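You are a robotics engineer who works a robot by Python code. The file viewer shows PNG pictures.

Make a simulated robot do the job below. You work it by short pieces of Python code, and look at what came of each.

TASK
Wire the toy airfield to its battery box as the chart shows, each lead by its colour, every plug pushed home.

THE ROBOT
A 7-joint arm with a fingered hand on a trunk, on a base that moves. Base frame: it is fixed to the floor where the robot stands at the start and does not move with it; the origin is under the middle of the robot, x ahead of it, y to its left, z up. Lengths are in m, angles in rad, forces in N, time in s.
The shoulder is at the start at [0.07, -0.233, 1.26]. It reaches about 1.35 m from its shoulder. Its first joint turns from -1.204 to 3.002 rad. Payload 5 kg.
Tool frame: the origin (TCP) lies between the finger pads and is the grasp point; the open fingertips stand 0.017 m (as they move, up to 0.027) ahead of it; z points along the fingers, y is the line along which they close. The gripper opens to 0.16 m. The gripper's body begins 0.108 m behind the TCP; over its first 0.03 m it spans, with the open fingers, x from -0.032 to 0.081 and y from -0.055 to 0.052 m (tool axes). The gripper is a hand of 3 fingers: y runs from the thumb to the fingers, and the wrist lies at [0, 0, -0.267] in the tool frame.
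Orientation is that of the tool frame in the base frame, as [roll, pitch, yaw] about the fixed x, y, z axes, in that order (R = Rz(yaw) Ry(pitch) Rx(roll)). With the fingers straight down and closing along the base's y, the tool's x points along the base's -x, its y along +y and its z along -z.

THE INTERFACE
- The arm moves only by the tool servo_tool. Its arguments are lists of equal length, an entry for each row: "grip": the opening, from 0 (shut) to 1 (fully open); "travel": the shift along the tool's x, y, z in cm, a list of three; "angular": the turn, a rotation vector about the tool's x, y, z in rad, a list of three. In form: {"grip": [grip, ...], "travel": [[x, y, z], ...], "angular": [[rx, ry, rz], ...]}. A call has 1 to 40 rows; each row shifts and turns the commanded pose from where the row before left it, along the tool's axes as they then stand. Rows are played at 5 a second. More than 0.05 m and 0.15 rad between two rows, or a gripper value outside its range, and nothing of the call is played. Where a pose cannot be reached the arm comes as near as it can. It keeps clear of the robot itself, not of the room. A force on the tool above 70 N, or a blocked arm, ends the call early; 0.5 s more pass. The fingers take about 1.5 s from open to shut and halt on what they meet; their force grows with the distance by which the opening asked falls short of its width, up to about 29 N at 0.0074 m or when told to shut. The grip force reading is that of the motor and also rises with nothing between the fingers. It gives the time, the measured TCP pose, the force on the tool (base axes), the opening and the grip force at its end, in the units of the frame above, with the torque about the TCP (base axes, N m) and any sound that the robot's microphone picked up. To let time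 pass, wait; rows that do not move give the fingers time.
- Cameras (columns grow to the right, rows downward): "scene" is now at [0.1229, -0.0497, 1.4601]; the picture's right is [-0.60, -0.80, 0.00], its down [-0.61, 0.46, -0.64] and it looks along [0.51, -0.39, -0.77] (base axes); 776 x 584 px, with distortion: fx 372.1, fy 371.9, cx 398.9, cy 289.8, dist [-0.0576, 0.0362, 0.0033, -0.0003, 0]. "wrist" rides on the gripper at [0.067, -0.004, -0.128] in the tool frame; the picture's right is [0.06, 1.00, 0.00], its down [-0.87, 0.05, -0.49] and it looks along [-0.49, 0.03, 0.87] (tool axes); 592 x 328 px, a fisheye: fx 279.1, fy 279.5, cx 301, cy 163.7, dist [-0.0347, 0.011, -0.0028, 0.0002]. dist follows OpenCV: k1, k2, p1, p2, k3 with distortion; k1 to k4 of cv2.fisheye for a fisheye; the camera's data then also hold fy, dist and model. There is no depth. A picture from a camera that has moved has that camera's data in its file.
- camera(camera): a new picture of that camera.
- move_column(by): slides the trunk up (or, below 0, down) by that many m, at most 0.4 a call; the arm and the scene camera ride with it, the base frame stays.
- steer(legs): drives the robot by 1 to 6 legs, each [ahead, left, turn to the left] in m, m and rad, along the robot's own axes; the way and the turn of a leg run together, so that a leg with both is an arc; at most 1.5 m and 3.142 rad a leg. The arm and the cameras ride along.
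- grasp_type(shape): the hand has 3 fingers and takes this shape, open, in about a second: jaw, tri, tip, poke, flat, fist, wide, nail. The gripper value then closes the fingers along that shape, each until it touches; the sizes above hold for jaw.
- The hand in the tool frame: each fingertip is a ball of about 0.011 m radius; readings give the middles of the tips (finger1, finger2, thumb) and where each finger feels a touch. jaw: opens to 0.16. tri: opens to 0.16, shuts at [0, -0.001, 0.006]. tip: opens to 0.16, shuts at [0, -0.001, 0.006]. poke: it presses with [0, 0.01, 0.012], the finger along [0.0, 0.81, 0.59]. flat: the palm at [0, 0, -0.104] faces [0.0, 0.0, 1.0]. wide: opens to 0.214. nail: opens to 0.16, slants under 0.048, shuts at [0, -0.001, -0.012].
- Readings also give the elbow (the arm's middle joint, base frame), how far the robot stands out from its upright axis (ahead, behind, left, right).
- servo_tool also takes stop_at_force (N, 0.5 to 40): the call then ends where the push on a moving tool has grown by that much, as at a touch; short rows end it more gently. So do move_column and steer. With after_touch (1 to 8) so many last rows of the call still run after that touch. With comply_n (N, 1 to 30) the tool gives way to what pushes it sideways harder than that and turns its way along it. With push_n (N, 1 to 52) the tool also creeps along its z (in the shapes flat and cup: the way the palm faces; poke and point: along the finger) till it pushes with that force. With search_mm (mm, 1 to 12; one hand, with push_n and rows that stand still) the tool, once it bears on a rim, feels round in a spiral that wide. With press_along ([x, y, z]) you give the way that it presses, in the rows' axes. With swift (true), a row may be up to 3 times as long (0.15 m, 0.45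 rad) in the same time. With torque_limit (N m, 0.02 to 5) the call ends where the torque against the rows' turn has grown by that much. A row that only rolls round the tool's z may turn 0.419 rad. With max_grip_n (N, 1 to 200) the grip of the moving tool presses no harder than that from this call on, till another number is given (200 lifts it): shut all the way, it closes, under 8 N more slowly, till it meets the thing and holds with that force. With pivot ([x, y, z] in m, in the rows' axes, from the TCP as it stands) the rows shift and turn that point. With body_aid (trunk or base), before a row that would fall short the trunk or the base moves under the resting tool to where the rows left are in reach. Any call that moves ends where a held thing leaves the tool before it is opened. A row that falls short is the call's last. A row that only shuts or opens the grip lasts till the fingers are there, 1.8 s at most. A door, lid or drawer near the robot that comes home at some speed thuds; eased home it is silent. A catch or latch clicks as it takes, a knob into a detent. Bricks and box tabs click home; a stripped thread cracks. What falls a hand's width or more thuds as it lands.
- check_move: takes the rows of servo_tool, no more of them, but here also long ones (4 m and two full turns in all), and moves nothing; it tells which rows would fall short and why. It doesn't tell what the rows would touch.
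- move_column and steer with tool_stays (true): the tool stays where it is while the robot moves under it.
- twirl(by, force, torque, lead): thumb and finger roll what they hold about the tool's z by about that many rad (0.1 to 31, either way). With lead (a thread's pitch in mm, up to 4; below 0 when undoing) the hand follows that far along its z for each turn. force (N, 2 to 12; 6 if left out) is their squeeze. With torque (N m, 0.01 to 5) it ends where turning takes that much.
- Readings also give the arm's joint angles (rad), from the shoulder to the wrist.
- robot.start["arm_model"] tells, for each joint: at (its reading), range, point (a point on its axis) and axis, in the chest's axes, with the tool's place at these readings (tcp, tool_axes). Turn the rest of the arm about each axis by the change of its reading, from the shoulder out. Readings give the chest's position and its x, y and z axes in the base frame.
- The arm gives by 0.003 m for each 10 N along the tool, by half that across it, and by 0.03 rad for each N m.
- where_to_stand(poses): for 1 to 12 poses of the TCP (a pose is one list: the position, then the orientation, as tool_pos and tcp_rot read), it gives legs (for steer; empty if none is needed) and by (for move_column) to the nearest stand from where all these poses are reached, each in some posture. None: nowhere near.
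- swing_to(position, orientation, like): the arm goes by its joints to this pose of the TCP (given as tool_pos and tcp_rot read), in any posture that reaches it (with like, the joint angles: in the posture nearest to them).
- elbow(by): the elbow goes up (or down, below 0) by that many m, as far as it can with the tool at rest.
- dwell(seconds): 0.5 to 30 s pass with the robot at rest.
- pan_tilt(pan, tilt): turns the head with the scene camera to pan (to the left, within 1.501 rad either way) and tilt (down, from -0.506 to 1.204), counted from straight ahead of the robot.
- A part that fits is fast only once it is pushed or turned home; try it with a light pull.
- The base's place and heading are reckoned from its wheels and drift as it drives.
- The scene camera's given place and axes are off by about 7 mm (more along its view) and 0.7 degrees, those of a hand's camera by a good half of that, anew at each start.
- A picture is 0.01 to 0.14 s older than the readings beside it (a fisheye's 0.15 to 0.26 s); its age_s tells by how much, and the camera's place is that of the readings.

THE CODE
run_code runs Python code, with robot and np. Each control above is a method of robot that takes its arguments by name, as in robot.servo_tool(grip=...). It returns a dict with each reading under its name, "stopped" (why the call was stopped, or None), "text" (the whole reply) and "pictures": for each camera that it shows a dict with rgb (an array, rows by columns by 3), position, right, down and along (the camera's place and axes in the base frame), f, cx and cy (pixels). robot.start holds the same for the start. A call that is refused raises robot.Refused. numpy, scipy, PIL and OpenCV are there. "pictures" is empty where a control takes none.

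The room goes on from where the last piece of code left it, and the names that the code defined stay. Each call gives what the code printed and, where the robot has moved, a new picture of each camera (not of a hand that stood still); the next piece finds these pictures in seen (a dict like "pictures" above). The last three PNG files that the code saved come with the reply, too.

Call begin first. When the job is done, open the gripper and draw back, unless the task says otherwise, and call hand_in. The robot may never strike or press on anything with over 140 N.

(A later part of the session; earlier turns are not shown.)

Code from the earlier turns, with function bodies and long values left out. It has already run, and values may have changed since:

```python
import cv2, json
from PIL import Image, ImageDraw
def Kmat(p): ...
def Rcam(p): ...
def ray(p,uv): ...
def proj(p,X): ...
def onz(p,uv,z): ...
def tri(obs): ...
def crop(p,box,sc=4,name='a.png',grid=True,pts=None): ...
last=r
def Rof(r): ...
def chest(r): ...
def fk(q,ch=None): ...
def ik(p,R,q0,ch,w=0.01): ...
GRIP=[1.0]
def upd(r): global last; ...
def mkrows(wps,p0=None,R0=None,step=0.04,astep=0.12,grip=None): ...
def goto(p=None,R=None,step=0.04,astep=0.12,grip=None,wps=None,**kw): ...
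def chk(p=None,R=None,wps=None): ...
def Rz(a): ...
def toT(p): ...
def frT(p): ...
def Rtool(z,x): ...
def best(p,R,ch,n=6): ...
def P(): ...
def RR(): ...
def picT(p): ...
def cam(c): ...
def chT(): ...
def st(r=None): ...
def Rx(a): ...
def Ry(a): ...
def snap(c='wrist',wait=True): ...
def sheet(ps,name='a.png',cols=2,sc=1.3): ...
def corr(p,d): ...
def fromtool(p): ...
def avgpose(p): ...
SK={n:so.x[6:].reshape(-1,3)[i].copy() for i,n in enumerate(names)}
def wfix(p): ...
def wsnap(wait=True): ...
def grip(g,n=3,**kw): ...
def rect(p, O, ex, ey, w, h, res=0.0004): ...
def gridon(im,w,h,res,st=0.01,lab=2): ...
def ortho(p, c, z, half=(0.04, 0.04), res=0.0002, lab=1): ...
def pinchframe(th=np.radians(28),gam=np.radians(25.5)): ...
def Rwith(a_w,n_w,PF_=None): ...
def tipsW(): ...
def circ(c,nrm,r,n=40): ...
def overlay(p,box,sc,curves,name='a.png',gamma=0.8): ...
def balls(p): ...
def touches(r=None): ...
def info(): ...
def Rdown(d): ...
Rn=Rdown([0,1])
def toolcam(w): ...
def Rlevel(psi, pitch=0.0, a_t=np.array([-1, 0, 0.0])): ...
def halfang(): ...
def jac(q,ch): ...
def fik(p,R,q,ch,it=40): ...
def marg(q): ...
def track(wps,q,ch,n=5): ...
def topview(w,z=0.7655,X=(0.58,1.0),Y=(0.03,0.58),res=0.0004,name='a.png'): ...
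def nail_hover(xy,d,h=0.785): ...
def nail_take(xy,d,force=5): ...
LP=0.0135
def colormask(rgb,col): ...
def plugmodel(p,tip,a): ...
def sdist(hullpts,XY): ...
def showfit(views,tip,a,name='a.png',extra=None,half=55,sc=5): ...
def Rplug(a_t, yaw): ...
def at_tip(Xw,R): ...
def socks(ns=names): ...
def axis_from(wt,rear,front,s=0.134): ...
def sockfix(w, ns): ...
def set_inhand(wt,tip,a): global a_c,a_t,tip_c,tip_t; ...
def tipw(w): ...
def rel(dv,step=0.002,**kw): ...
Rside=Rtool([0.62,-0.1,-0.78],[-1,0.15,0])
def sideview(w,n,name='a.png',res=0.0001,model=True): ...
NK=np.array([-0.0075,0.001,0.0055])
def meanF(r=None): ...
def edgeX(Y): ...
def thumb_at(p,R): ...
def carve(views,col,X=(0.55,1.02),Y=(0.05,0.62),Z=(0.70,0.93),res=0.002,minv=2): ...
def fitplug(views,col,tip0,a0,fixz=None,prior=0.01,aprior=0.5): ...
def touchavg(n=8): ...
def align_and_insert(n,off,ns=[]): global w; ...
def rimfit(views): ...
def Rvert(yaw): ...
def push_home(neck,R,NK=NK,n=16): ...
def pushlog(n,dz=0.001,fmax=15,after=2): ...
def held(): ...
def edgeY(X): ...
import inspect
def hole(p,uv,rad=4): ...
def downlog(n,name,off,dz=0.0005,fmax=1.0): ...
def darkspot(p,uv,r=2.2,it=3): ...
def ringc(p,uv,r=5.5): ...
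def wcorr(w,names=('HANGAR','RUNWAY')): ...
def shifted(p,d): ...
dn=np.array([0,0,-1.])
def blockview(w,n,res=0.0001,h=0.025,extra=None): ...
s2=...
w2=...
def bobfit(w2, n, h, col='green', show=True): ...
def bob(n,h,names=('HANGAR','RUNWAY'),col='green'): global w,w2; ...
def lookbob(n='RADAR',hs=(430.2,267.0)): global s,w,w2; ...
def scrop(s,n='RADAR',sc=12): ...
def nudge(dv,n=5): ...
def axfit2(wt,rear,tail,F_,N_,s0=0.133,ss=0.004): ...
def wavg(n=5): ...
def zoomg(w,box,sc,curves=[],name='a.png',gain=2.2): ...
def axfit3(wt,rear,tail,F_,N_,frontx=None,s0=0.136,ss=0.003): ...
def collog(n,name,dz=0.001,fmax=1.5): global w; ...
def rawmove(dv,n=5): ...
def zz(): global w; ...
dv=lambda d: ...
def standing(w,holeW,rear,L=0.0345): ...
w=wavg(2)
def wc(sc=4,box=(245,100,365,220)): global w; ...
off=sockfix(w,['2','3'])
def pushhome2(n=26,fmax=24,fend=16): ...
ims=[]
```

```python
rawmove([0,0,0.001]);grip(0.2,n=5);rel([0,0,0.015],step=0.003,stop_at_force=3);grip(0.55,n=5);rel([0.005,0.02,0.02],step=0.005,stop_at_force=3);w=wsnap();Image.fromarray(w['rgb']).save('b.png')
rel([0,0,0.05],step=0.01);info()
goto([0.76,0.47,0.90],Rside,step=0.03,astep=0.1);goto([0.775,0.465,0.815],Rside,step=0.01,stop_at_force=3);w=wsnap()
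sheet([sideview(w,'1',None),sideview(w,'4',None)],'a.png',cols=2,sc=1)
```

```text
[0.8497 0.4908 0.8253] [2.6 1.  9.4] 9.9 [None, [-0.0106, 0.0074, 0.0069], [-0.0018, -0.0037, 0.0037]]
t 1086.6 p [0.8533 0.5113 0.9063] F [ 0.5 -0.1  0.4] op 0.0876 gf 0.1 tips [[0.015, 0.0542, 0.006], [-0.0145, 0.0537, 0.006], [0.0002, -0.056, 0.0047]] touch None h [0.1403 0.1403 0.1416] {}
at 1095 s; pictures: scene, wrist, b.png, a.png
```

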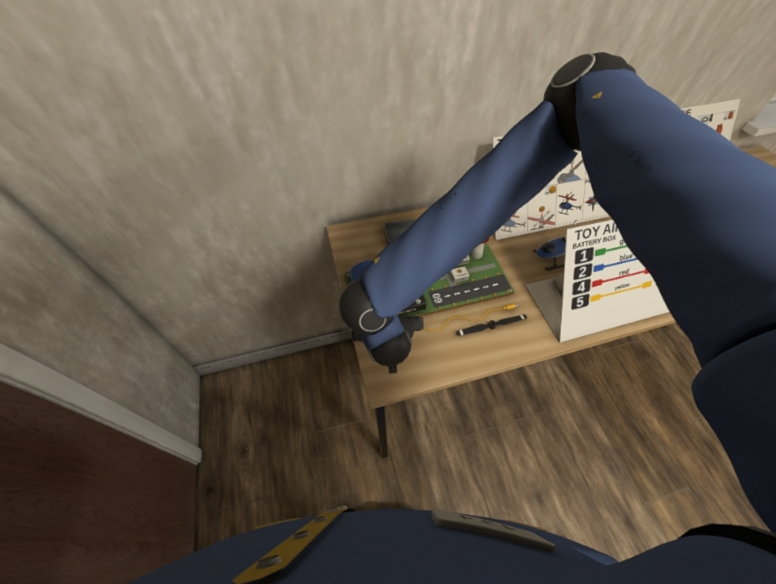

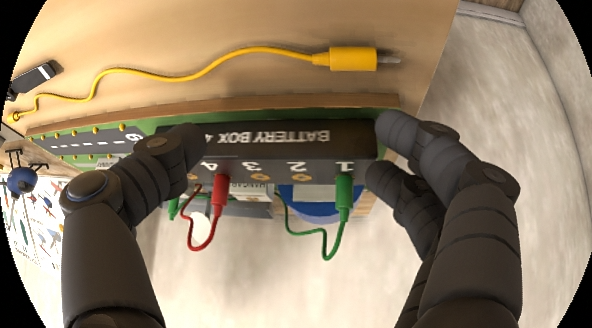

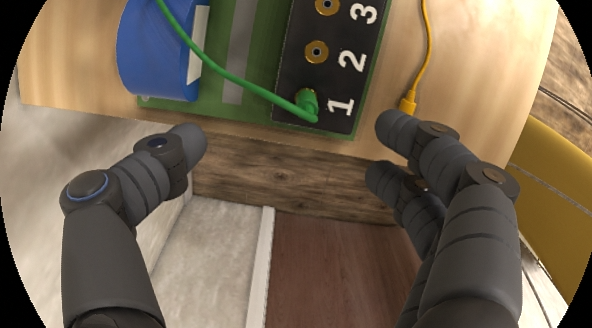

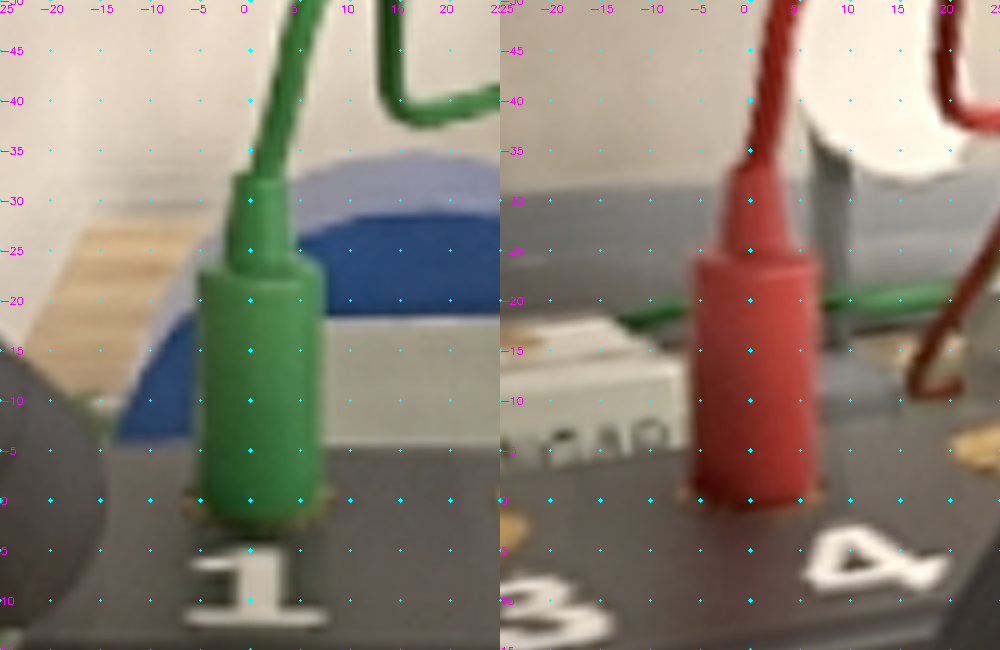

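```python
goto([0.76,0.47,0.90],Rside,step=0.02);grip(1.0)
Rtop=Rtool([0.0,0.35,-0.94],[0.03,-1,0])
goto([0.80,0.40,0.97],Rvert(-1.55),step=0.03,astep=0.1);w=wsnap();off=sockfix(w,['2','3','5'])
topview(w,X=(0.60,1.02),Y=(0.16,0.58),res=0.0004)
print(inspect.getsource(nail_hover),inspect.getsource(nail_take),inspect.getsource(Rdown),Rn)
```

```text
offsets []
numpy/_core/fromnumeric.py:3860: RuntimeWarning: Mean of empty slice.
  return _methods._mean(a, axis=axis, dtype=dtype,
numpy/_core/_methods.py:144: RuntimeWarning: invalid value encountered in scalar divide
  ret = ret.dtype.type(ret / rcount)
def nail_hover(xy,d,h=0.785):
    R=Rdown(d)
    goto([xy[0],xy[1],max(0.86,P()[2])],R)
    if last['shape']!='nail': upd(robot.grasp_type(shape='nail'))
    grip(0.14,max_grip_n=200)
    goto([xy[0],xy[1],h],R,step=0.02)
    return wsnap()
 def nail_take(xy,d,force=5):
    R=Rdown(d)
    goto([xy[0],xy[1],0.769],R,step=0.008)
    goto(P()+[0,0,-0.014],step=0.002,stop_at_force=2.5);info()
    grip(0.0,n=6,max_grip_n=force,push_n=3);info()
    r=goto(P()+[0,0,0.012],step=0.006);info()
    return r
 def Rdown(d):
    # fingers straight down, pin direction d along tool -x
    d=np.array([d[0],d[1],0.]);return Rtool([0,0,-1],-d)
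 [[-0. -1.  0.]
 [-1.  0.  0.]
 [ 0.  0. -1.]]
at 1104 s; pictures: scene, wrist, a.png
```

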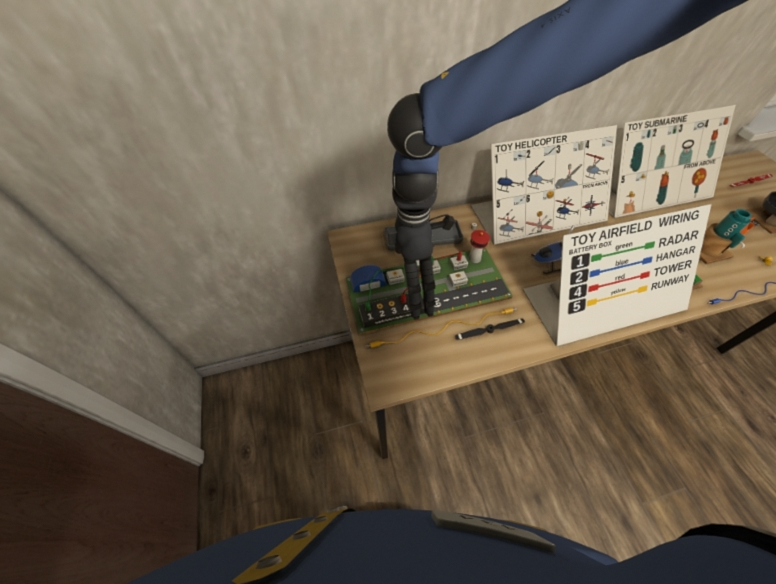

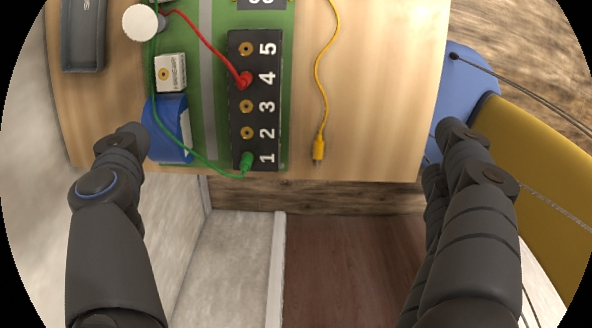

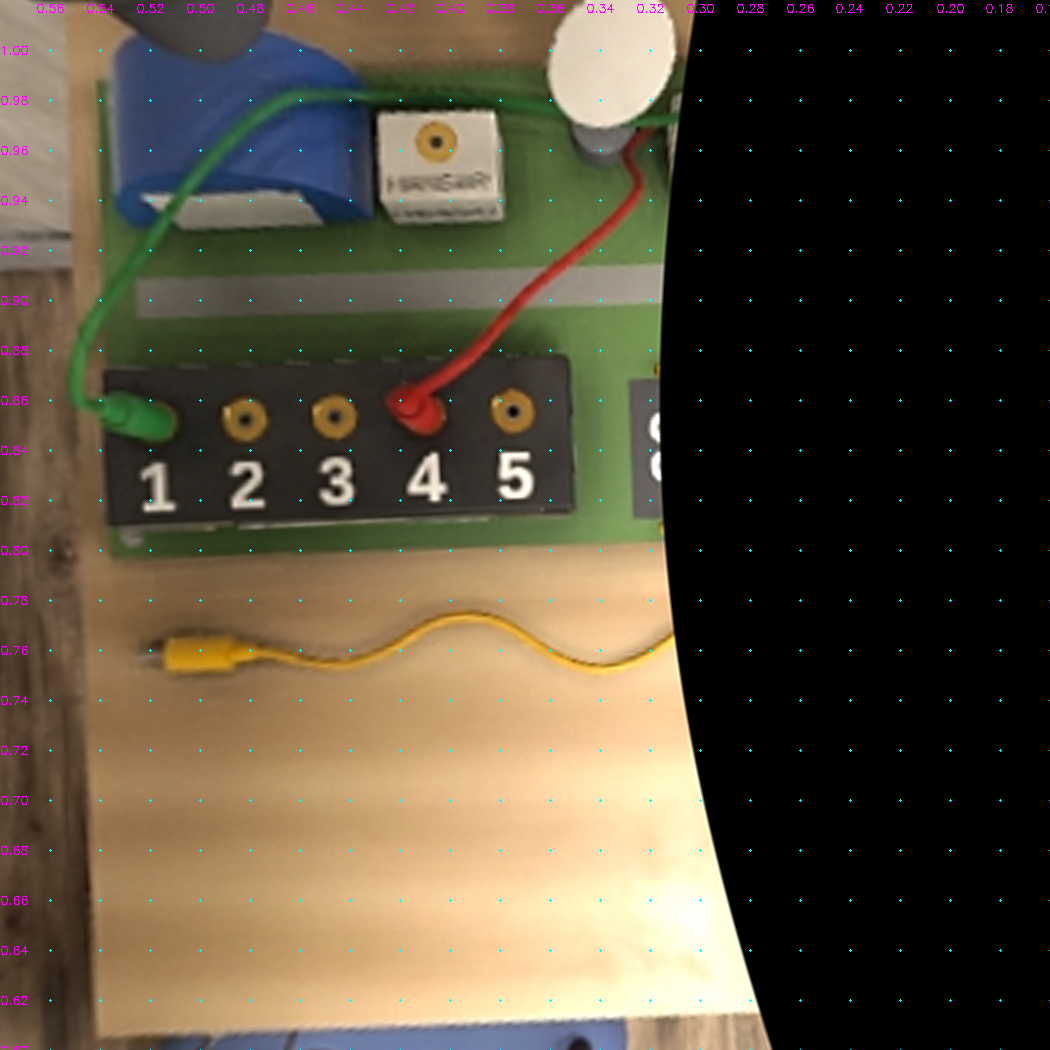

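```python
ph=np.radians(4);Rth=Rtool([-np.sin(ph),0,-np.cos(ph)],[0,-1,0]);th=np.array(last['fingertips'][2]);print(th,last['shape'])
tg=np.array([0.7805,0.499,0.79])
goto(tg+[0,0,0.09]-Rth@th,Rth,step=0.03);goto(tg-Rth@th,Rth,step=0.005,stop_at_force=2);w=wsnap();print(tipsW())
Image.fromarray(w['rgb']).resize((1184,656),Image.BICUBIC).save('b.png')
rel([0,0,-0.022],step=0.0015,stop_at_force=1.5);info();print(tipsW())
```

```text
[ 0.0001 -0.092   0.005 ] tip
[[0.5956 0.485  0.8002]
 [0.5957 0.5144 0.8006]
 [0.7781 0.4995 0.7902]]
STOPPED: stopped in row 15: the force on the tool changed by as much as was asked; the commanded pose now lies on the row's line, as far along as the tool got
t 1114.5 p [0.688  0.5011 0.7816] F [ 0.6 -0.9  0.7] op 0.1595 gf 0.1 tips [[0.015, 0.0908, 0.0078], [-0.0144, 0.0908, 0.0073], [-0.0001, -0.0916, 0.0044]] touch [None, None, [-0.0004, -0.0933, 0.0152]] h [0.0199 0.0203 0.0111] {}
[[0.5969 0.4862 0.7799]
 [0.597  0.5157 0.7803]
 [0.7791 0.5009 0.7711]]
at 1114 s; pictures: scene, wrist, b.png
```

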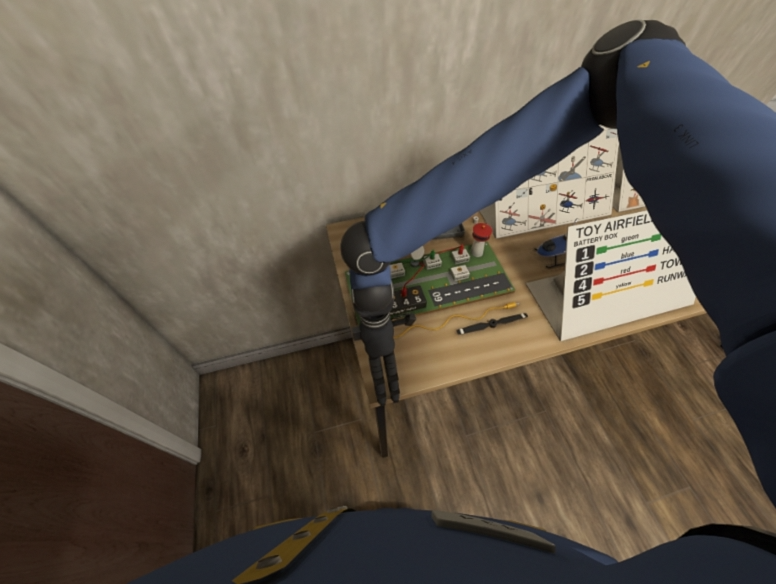

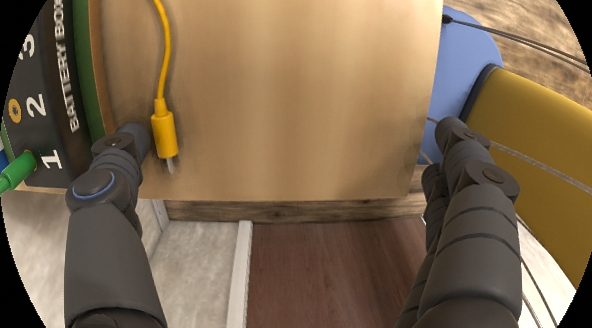

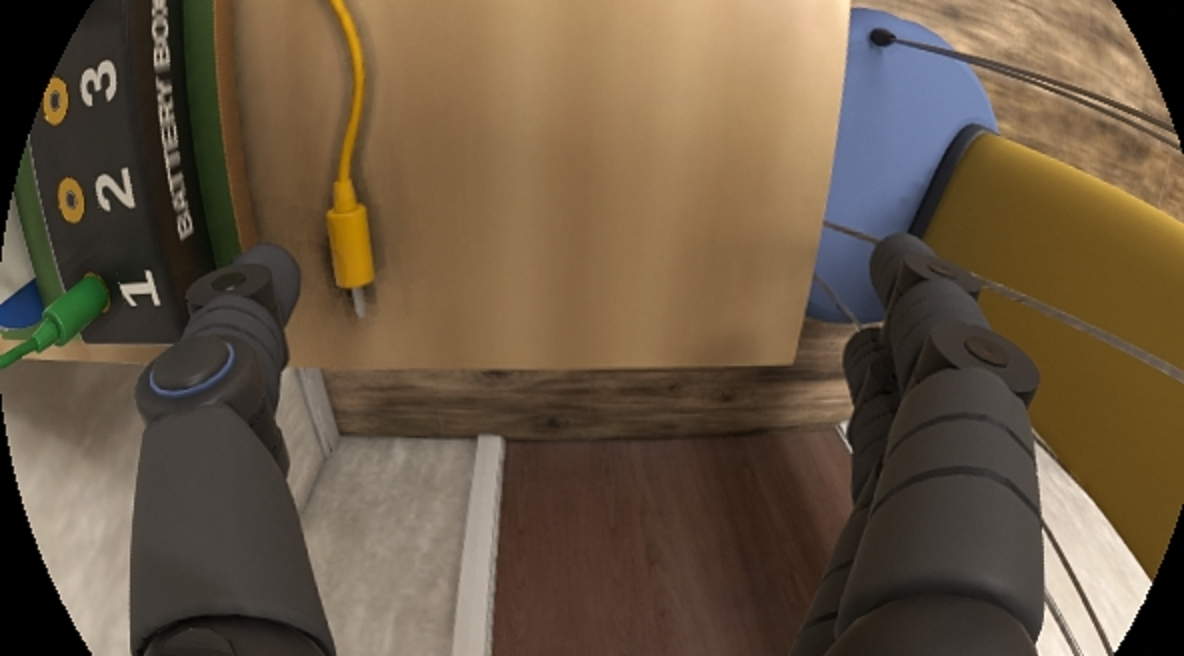

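```python
rawmove([0,-0.006,0.0014]);rel([-0.028,0,0],step=0.003,stop_at_force=3);w=wsnap();ims=[w['rgb']];info()
rel([-0.024,0,0],step=0.003,stop_at_force=3);upd(robot.dwell(seconds=1));w=wsnap();ims.append(w['rgb']);info()
rel([0.006,0,0.0],step=0.003);rel([0,0,0.06],step=0.02);w=wsnap();ims.append(w['rgb']);sheet(ims,'a.png',cols=2,sc=1)
tp,aa=fitplug([w],'yellow',np.array([0.713,0.525,0.7665]),[0,1,0],fixz=0.7665,prior=0.03);print(tp,aa);showfit([w],tp,aa,'b.png')
```

```text
[0.6871 0.4947 0.7838] [-0.1 -0.   0.2] 0.1 None
t 1118.8 p [0.6597 0.4955 0.7825] F [ 0.5  0.8 -0.4] op 0.1583 gf 0.1 tips [[0.015, 0.0908, 0.0078], [-0.0144, 0.0908, 0.0073], [0.0, -0.0931, 0.0045]] touch None h [0.021  0.0214 0.0116] {}
t 1122.3 p [0.6365 0.4938 0.7828] F [-0.4 -0.1  0.2] op 0.16 gf 0.1 tips [[0.015, 0.0908, 0.0078], [-0.0144, 0.0908, 0.0073], [0.0, -0.0923, 0.0049]] touch None h [0.0213 0.0217 0.0116] {}
[0.699  0.5139 0.7665] [-0.3999  0.9165  0.    ]
at 1125 s; pictures: scene, wrist, a.png, b.png
```

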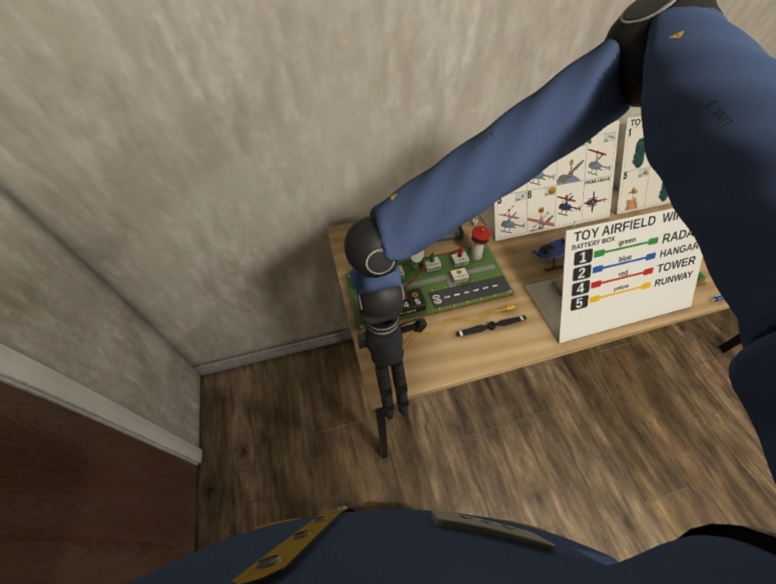

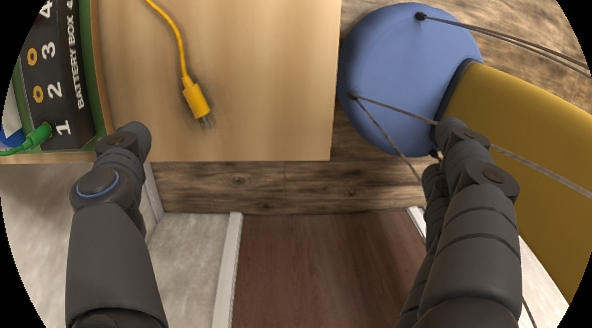

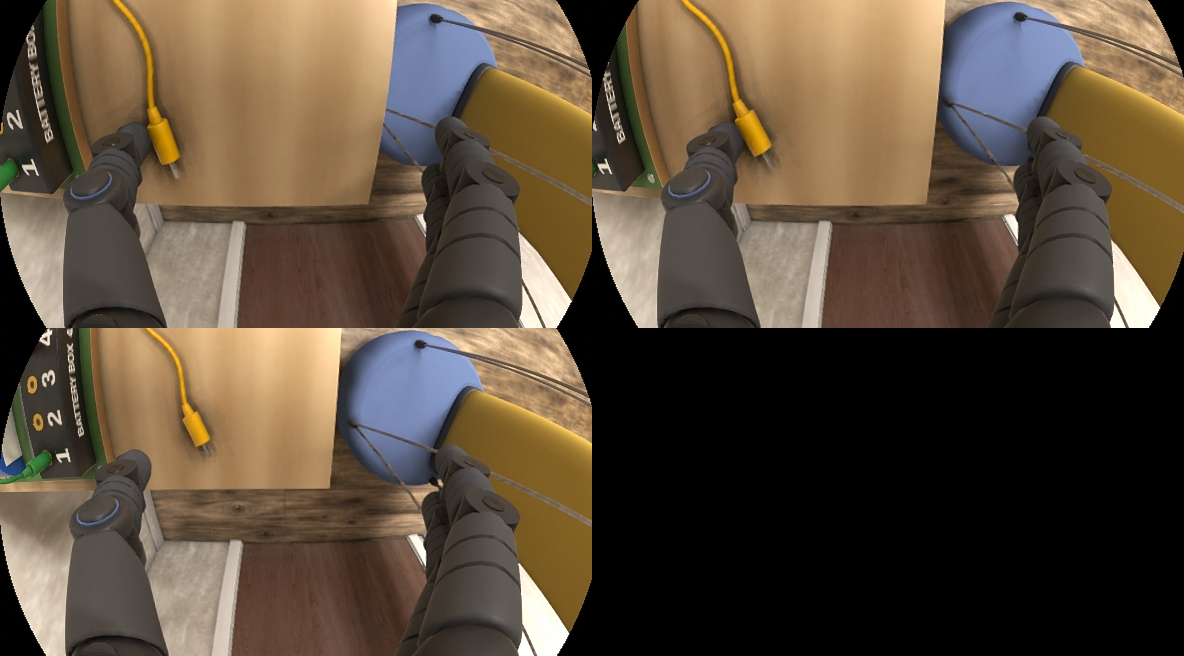

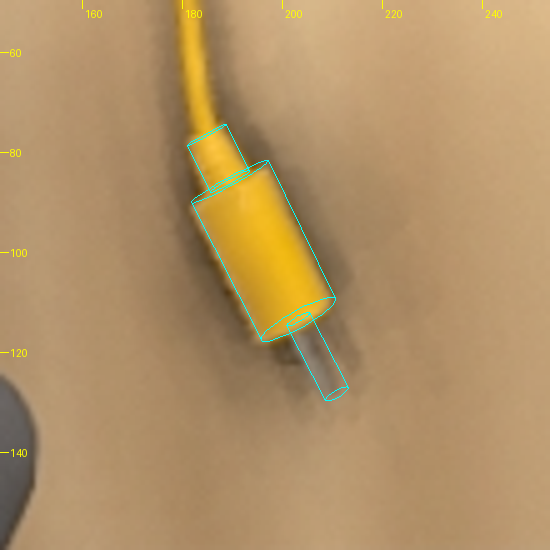

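```python
xy=tp-aa*(LP+0.018)
w=nail_hover(xy,aa[:2]);tp,aa=fitplug([w],'yellow',tp,aa,fixz=0.7665);print(tp,aa,P());showfit([w],tp,aa,'a.png',half=60,sc=6)
```

```text
[0.7009 0.513  0.7665] [-0.4131  0.9107  0.    ] [0.7096 0.4839 0.7842]
at 1132 s; pictures: scene, wrist, a.png
```

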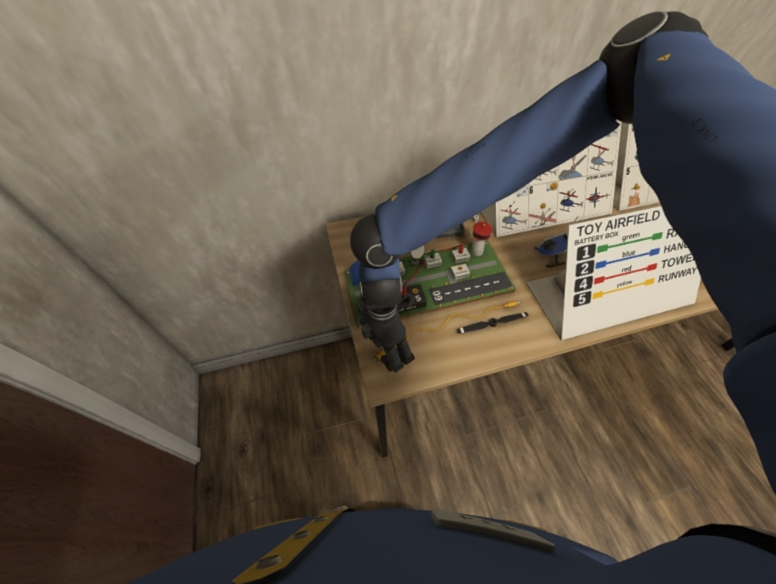

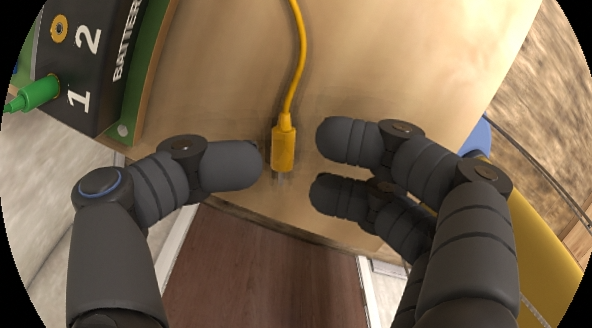

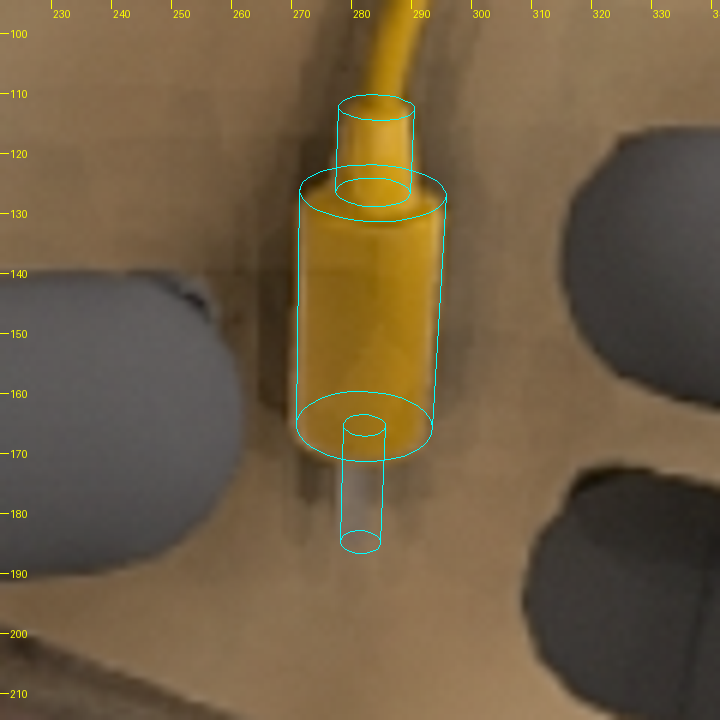

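```python
xy=tp-aa*(LP+0.018);r=nail_take(xy,aa[:2]);rel([0,0,0.02],step=0.006);w=wsnap();info();crop(w,(220,80,360,220),6,'a.png')
```

```text
STOPPED: stopped in row 7: the force on the tool changed by as much as was asked; the commanded pose now lies on the row's line, as far along as the tool got
t 1134.5 p [0.7157 0.4856 0.7586] F [-0.4 -0.6  1. ] op 0.0228 gf 0.1 tips [[0.0147, 0.0215, -0.0125], [-0.0152, 0.0225, -0.0127], [-0.0004, -0.0231, -0.0143]] touch [None, [-0.0144, 0.0199, -0.0008], None] h [0.0109 0.0112 0.0131] {}
t 1136.8 p [0.715  0.4853 0.7583] F [ 0.4 -0.   3.3] op 0.0049 gf 4.7 tips [[0.0153, 0.0123, -0.0126], [-0.0155, 0.0119, -0.0123], [0.0006, -0.0169, -0.0129]] touch [[0.0125, 0.0053, -0.0075], [-0.014, 0.0063, -0.0071], [-0.0008, -0.0074, -0.01]] h [0.0108 0.0105 0.0113] {}
t 1137.8 p [0.7141 0.4854 0.7697] F [-0.4  0.1  0.3] op 0.0044 gf 4.6 tips [[0.0153, 0.0123, -0.0126], [-0.0142, 0.0115, -0.0108], [0.0006, -0.0169, -0.0129]] touch [[0.012, 0.0031, -0.008], [-0.014, 0.0034, -0.0095], [-0.0007, -0.0079, -0.0102]] h [0.0222 0.0204 0.0227] {}
t 1139.7 p [0.7151 0.4844 0.789 ] F [-0.7  0.  -0.5] op 0.0044 gf 4.9 tips [[0.0153, 0.0123, -0.0126], [-0.0142, 0.0115, -0.0108], [0.0006, -0.0169, -0.0129]] touch [[0.0121, 0.003, -0.0076], [-0.0138, 0.0041, -0.0093], [-0.0011, -0.0062, -0.0099]] h [0.0415 0.0397 0.042 ] {}
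at 1140 s; pictures: scene, wrist, a.png
```

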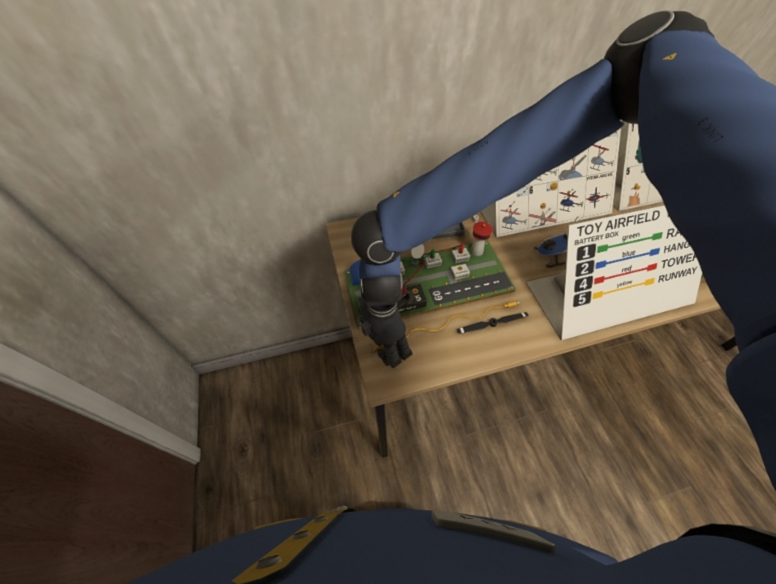

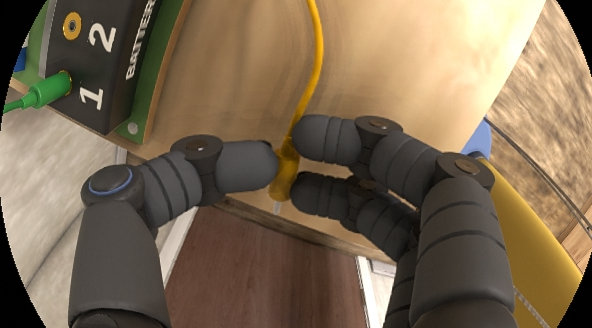

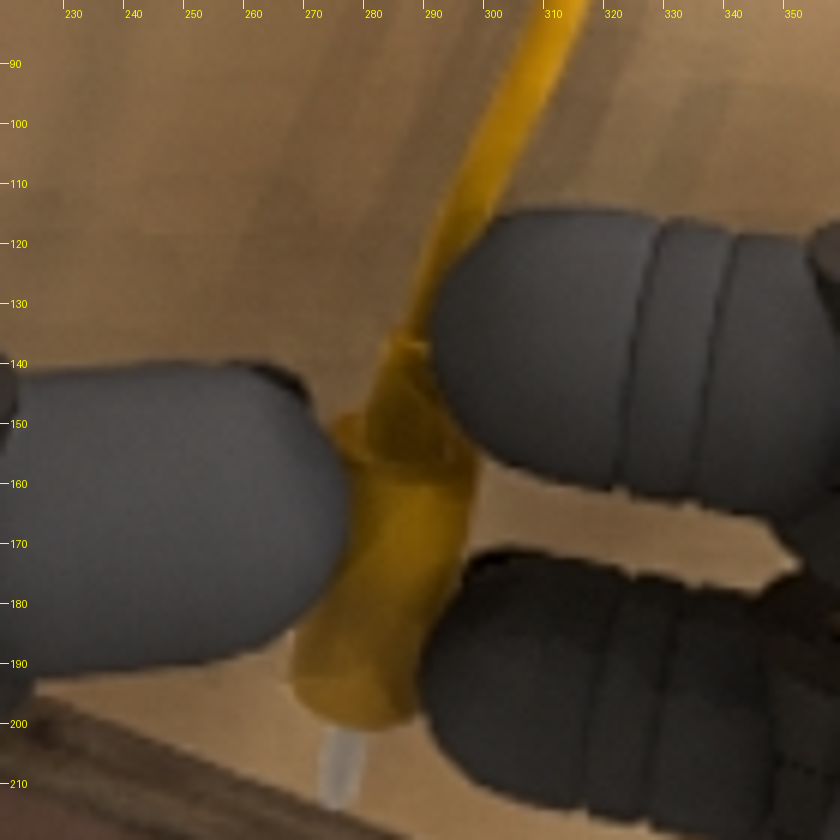

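```python
wps=[([0.745,0.46,0.86],Rn),([0.775,0.40,0.96],Rn),([0.778,0.32,1.05],Rn),([0.778,0.23,1.11],Rn),([0.778,0.195,1.18],Rn),([0.778,0.20,1.29],Rn)]
r=chk(wps=wps)
if 'every row' in r['text']:
    goto(wps=wps[:3],step=0.012,astep=0.05);s=cam('scene');a1=np.array(crop(s,(400,200,560,360),4,'a.png'));info()
    goto(wps=wps[3:5],step=0.010,astep=0.05);upd(robot.dwell(seconds=2));s=cam('scene');a2=np.array(crop(s,(400,200,560,360),4,'a.png'));info()
    sheet([a1,a2],'a.png',cols=2,sc=1)
```

```text
every row is in reach
fingertips at the last pose, as now bent (base frame): [[0.776, -0.147, 1.303], [0.788, -0.12, 1.302], [0.808, -0.145, 1.304]]
t 1149.2 p [0.7771 0.3206 1.0526] F [ 0.8  0.5 -0.1] op 0.0043 gf 5.1 tips [[0.0153, 0.0123, -0.0126], [-0.0142, 0.0115, -0.0108], [0.0006, -0.0169, -0.0129]] touch [[0.0119, 0.0037, -0.0067], [-0.0136, 0.0035, -0.0089], [-0.0019, -0.0075, -0.0091]] h [0.3052 0.3035 0.3054] {}
t 1155.9 p [0.7787 0.1944 1.1796] F [ 0.5  0.3 -0.6] op 0.004 gf 4.4 tips [[0.0151, 0.0107, -0.012], [-0.0142, 0.0115, -0.0108], [0.0006, -0.0169, -0.0129]] touch [[0.011, 0.0043, -0.0038], [-0.0139, 0.0029, -0.0083], [-0.0018, -0.0077, -0.0094]] h [0.4316 0.4303 0.4326] {}
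at 1156 s; pictures: scene, wrist, a.png
```

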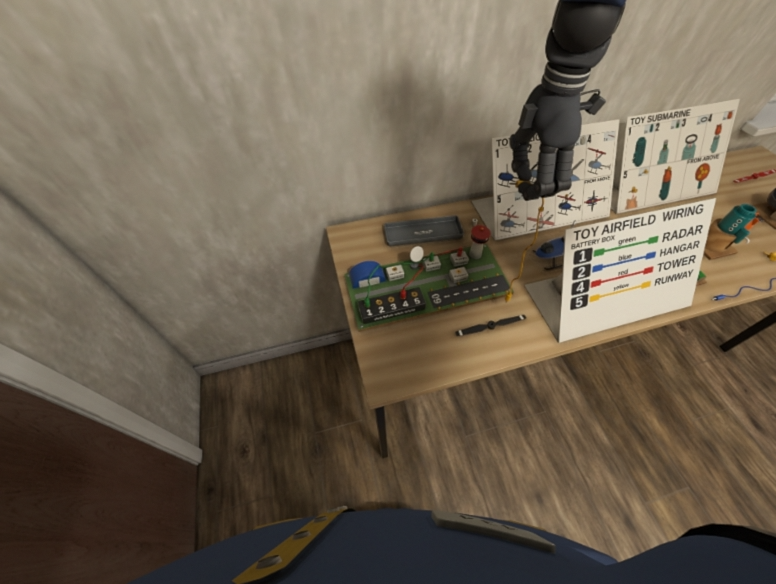

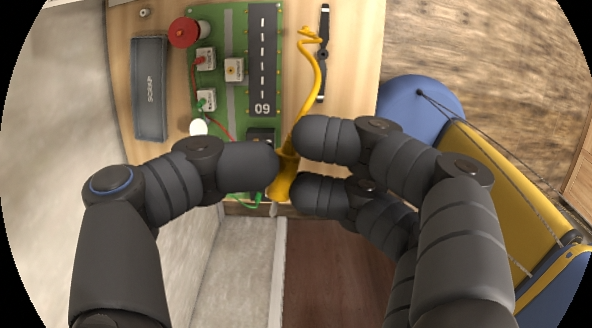

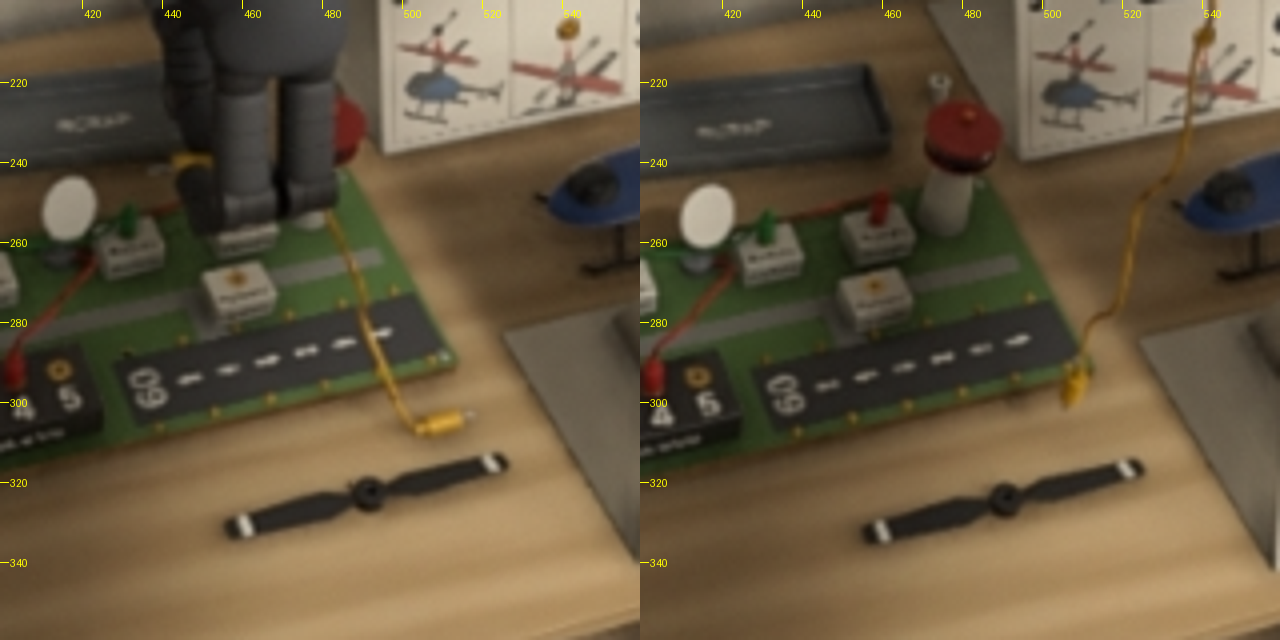

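```python
Rh=Ry(0.25)@Rn;print(Rh.round(2))
goto([0.78,0.22,1.30],Rh,step=0.012,astep=0.03);goto([0.80,0.36,1.30],Rh,step=0.010);upd(robot.dwell(seconds=4));w=wsnap();s=cam('scene');info()
crop(w,(240,0,380,140),6,'a.png');crop(s,(380,200,500,320),7,'b.png');print(w['position'])
```

```text
[[ 0.   -0.97 -0.25]
 [-1.    0.    0.  ]
 [ 0.    0.25 -0.97]]
t 1166.8 p [0.8014 0.3596 1.3003] F [-0.9  0.1 -0.4] op 0.004 gf 5.2 tips [[0.0151, 0.0107, -0.012], [-0.0142, 0.0115, -0.0108], [0.0006, -0.0169, -0.0129]] touch [[0.0106, 0.0036, -0.0025], [-0.0149, 0.0023, -0.0091], [-0.0022, -0.0067, -0.0091]] h [0.5545 0.5537 0.5486] {}
[0.8307 0.2935 1.4152]
at 1167 s; pictures: scene, wrist, a.png, b.png
```

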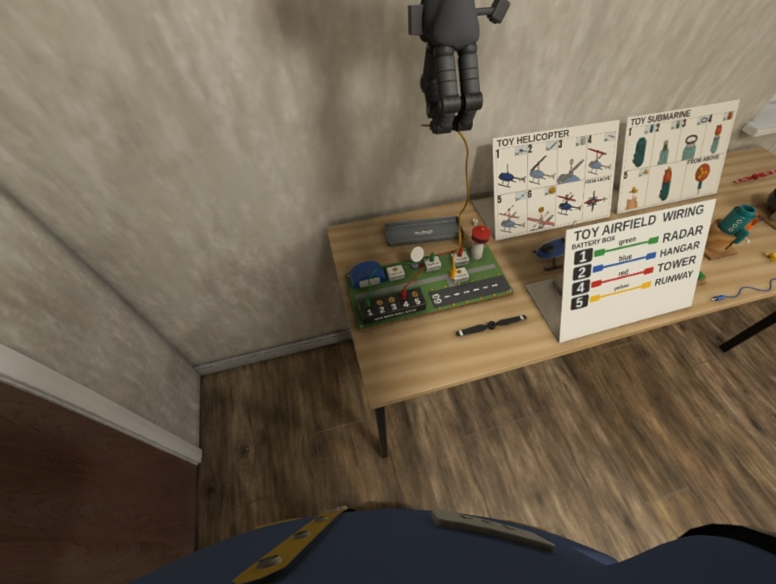

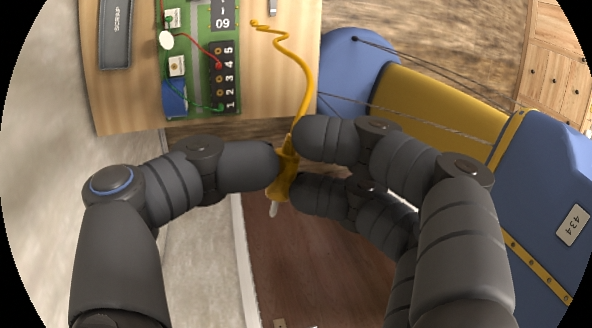

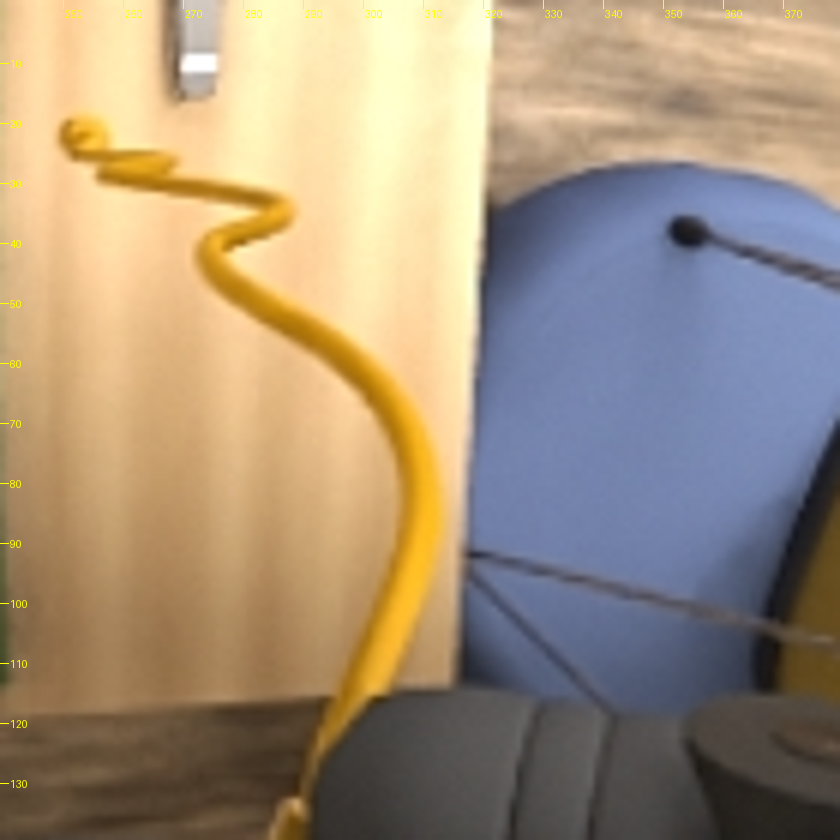

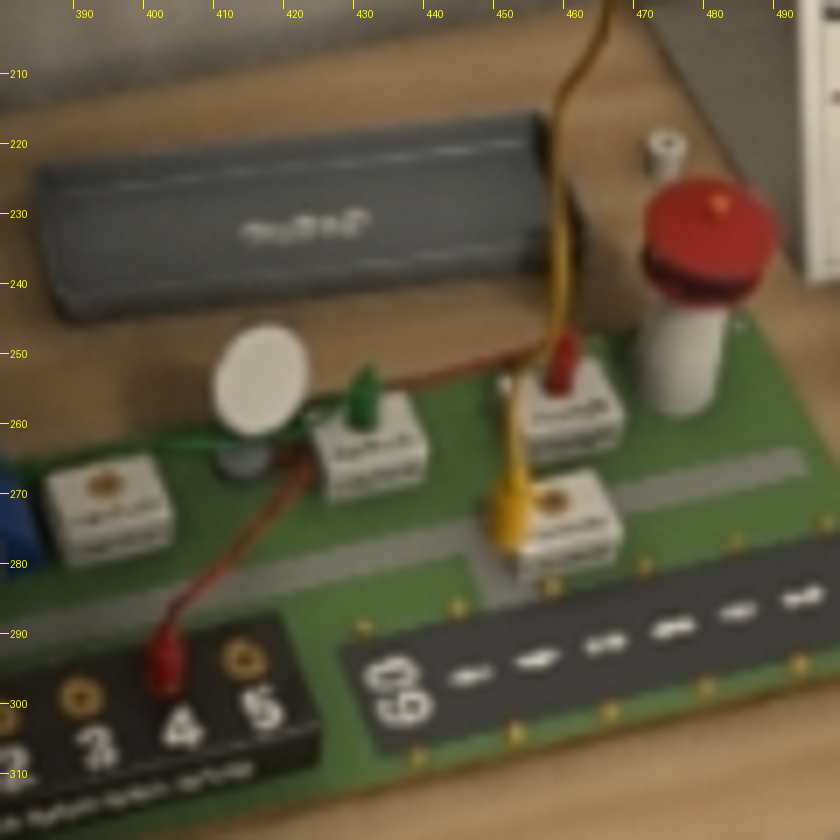

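```python
def scorr(s,names,g=(0,1.5)):
    d=[]
    for n in names:
        u=proj(s,SK[n]);c=darkspot(s,u+g,r=2.0);d.append(c-u)
    return np.median(d,0),np.round(d,2)
def wcorr(w,names=('HANGAR','RUNWAY'),g=(0.5,1.0)):
    d=[]
    for n in names:
        u=proj(w,SK[n]);c=darkspot(w,u+g,r=2.3);d.append(c-u)
    return np.mean(d,0),np.round(d,2)
print([proj(s,SK[n]).round(1) for n in ['3','5','HANGAR','RUNWAY']]);ds_,dd=scorr(s,['3','5','HANGAR','RUNWAY']);print(dd)
dwm,dd=wcorr(w,('2','3','5','HANGAR'));print(dd)
X,res=tri([(shifted(s,ds_),np.array([452.6,273.5])),(shifted(w,dwm),np.array([253.5,22.0]))]);print(X,res,X-P())
e=SK['5']+[0,0,0.0255]-X;print(e)
rel([e[0],e[1],0],step=0.006);upd(robot.dwell(seconds=4));rel([0,0,e[2]+0.035],step=0.005);upd(robot.dwell(seconds=5))
w=wavg(2);s=cam('scene');u=proj(s,SK['5']).astype(int)
sheet([np.array(crop(w,(230,0,280,50),15,'a.png')),np.array(crop(s,(u[0]-25,u[1]-35,u[0]+25,u[1]+15),15,'a.png'))],'a.png',cols=2,sc=1)
```

```text
[array([391.8, 297.4]), array([414.6, 291.9]), array([395. , 267.4]), array([457.8, 269.1])]
[[ 0.39 -1.07]
 [ 1.71 -0.5 ]
 [-0.15  1.4 ]
 [ 0.97  2.1 ]]
[[1.26 1.53]
 [1.5  1.49]
 [1.56 1.59]
 [1.56 1.49]]
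[0.7865 0.3035 0.9407] [array([-0.4, -0.1]), array([ 0.3, -0.5])] [-0.0149 -0.0561 -0.3596]
[ 0.0636  0.066  -0.1152]
at 1184 s; pictures: scene, wrist, a.png
```

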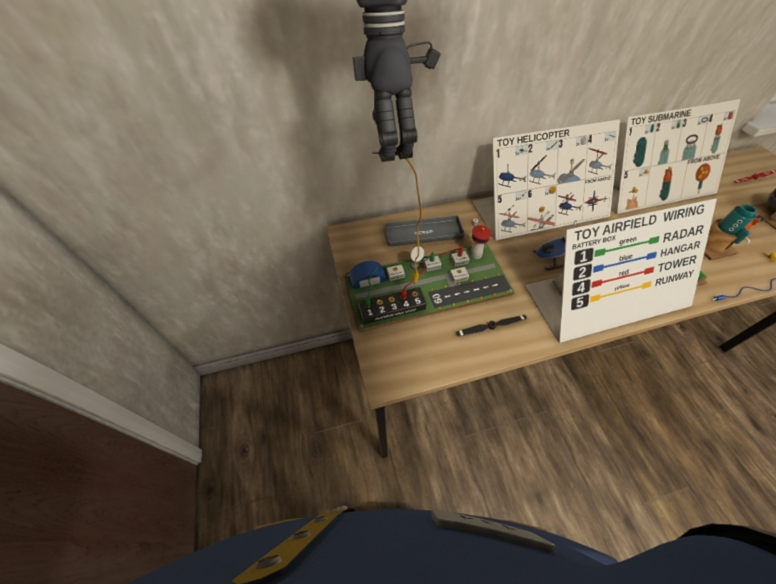

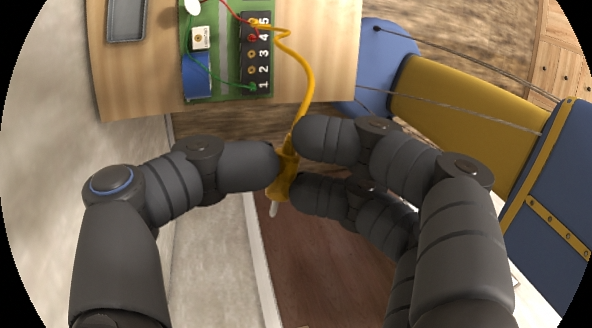

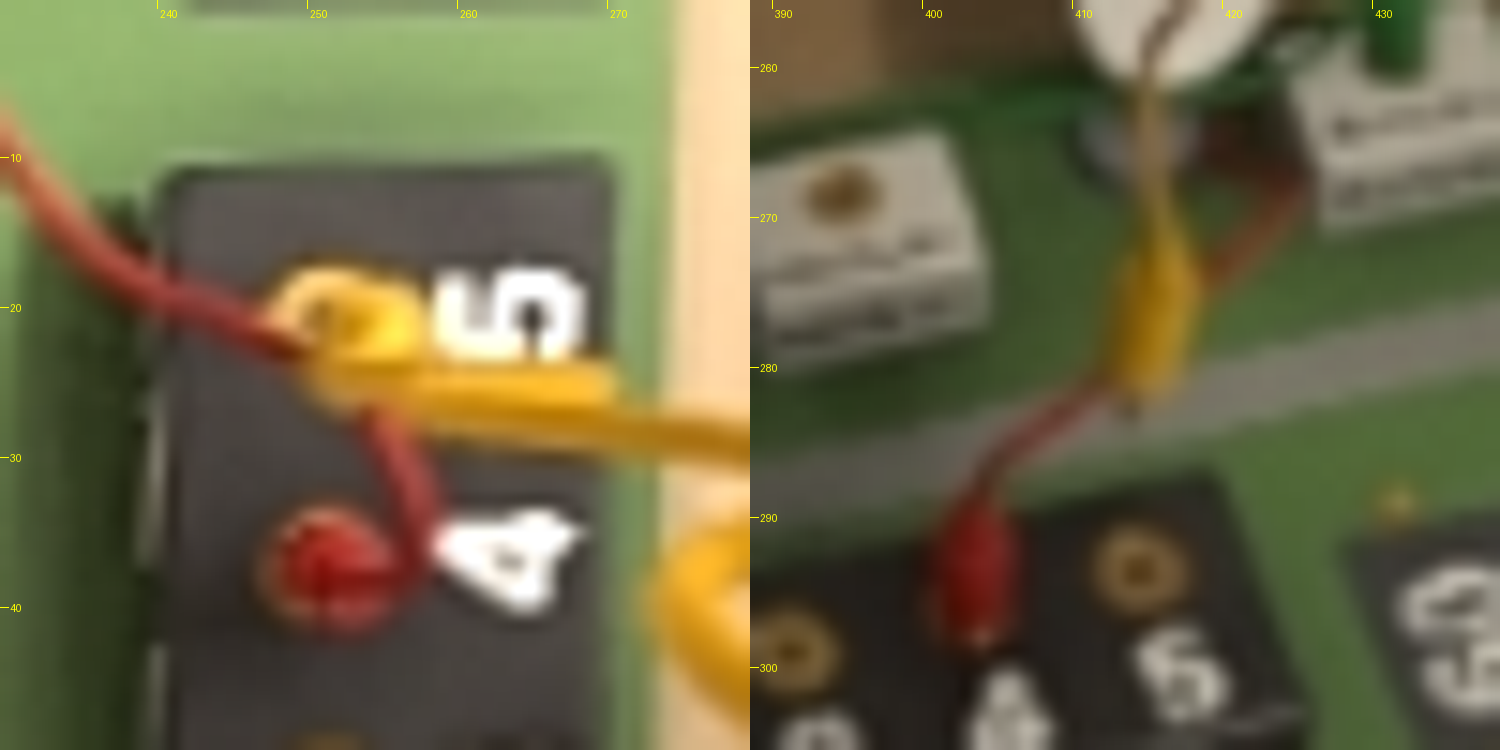

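```python
upd(robot.move_column(by=-0.027));upd(robot.dwell(seconds=5))
def boblook(n,names,snames,h=0.008,gs=(0,1.5),name='a.png'):
    global w,s,w2,s2
    w=wavg(2);s=cam('scene');dwm,dd=wcorr(w,names,g=(1,1.2));w2=shifted(w,dwm);print('w',dd.tolist())
    d=[]
    for m in snames:
        u=proj(s,SK[m]);d.append(goldc(s,u+gs)-u)
    s2=shifted(s,np.mean(d,0));print('s',np.round(d,2).tolist())
    u=proj(s2,SK[n]).astype(int);v=proj(w2,SK[n]).astype(int);cv=plugmodel(w2,SK[n]+[0,0,h],dn)
    a=np.array(overlay(w2,(v[0]-14,v[1]-14,v[0]+14,v[1]+14),24,cv[4:6],name,gamma=1.3))
    b=np.array(overlay(s2,(u[0]-14,u[1]-20,u[0]+14,u[1]+8),24,plugmodel(s2,SK[n]+[0,0,h],dn)[:8],name,gamma=0.8))
    sheet([a,b],name,cols=2,sc=1);return a,b
def goldc(p,uv,r=4.0):
    im=p['rgb'].astype(float);c=np.array(uv,float);Y,X=np.mgrid[0:im.shape[0],0:im.shape[1]]
    g=(im[:,:,0]-im[:,:,2])/(im[:,:,0]+25)
    for i in range(6):
        m=(X-c[0])**2+(Y-c[1])**2<r*r;ww=np.clip(g-np.percentile(g[m],30),0,None)*m;c=np.array([(X*ww).sum(),(Y*ww).sum()])/ww.sum()
    return c
boblook('5',('2','3','HANGAR'),('2','3','HANGAR'));print(w['position']-SK['5'])
```

```text
w [[1.01, 1.42], [0.85, 1.36], [0.93, 1.31]]
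s [[-1.05, 1.44], [-0.4, 1.86], [-0.56, 1.0]]
[ 0.0457 -0.01    0.5083]
at 1190 s; pictures: scene, wrist, a.png
```

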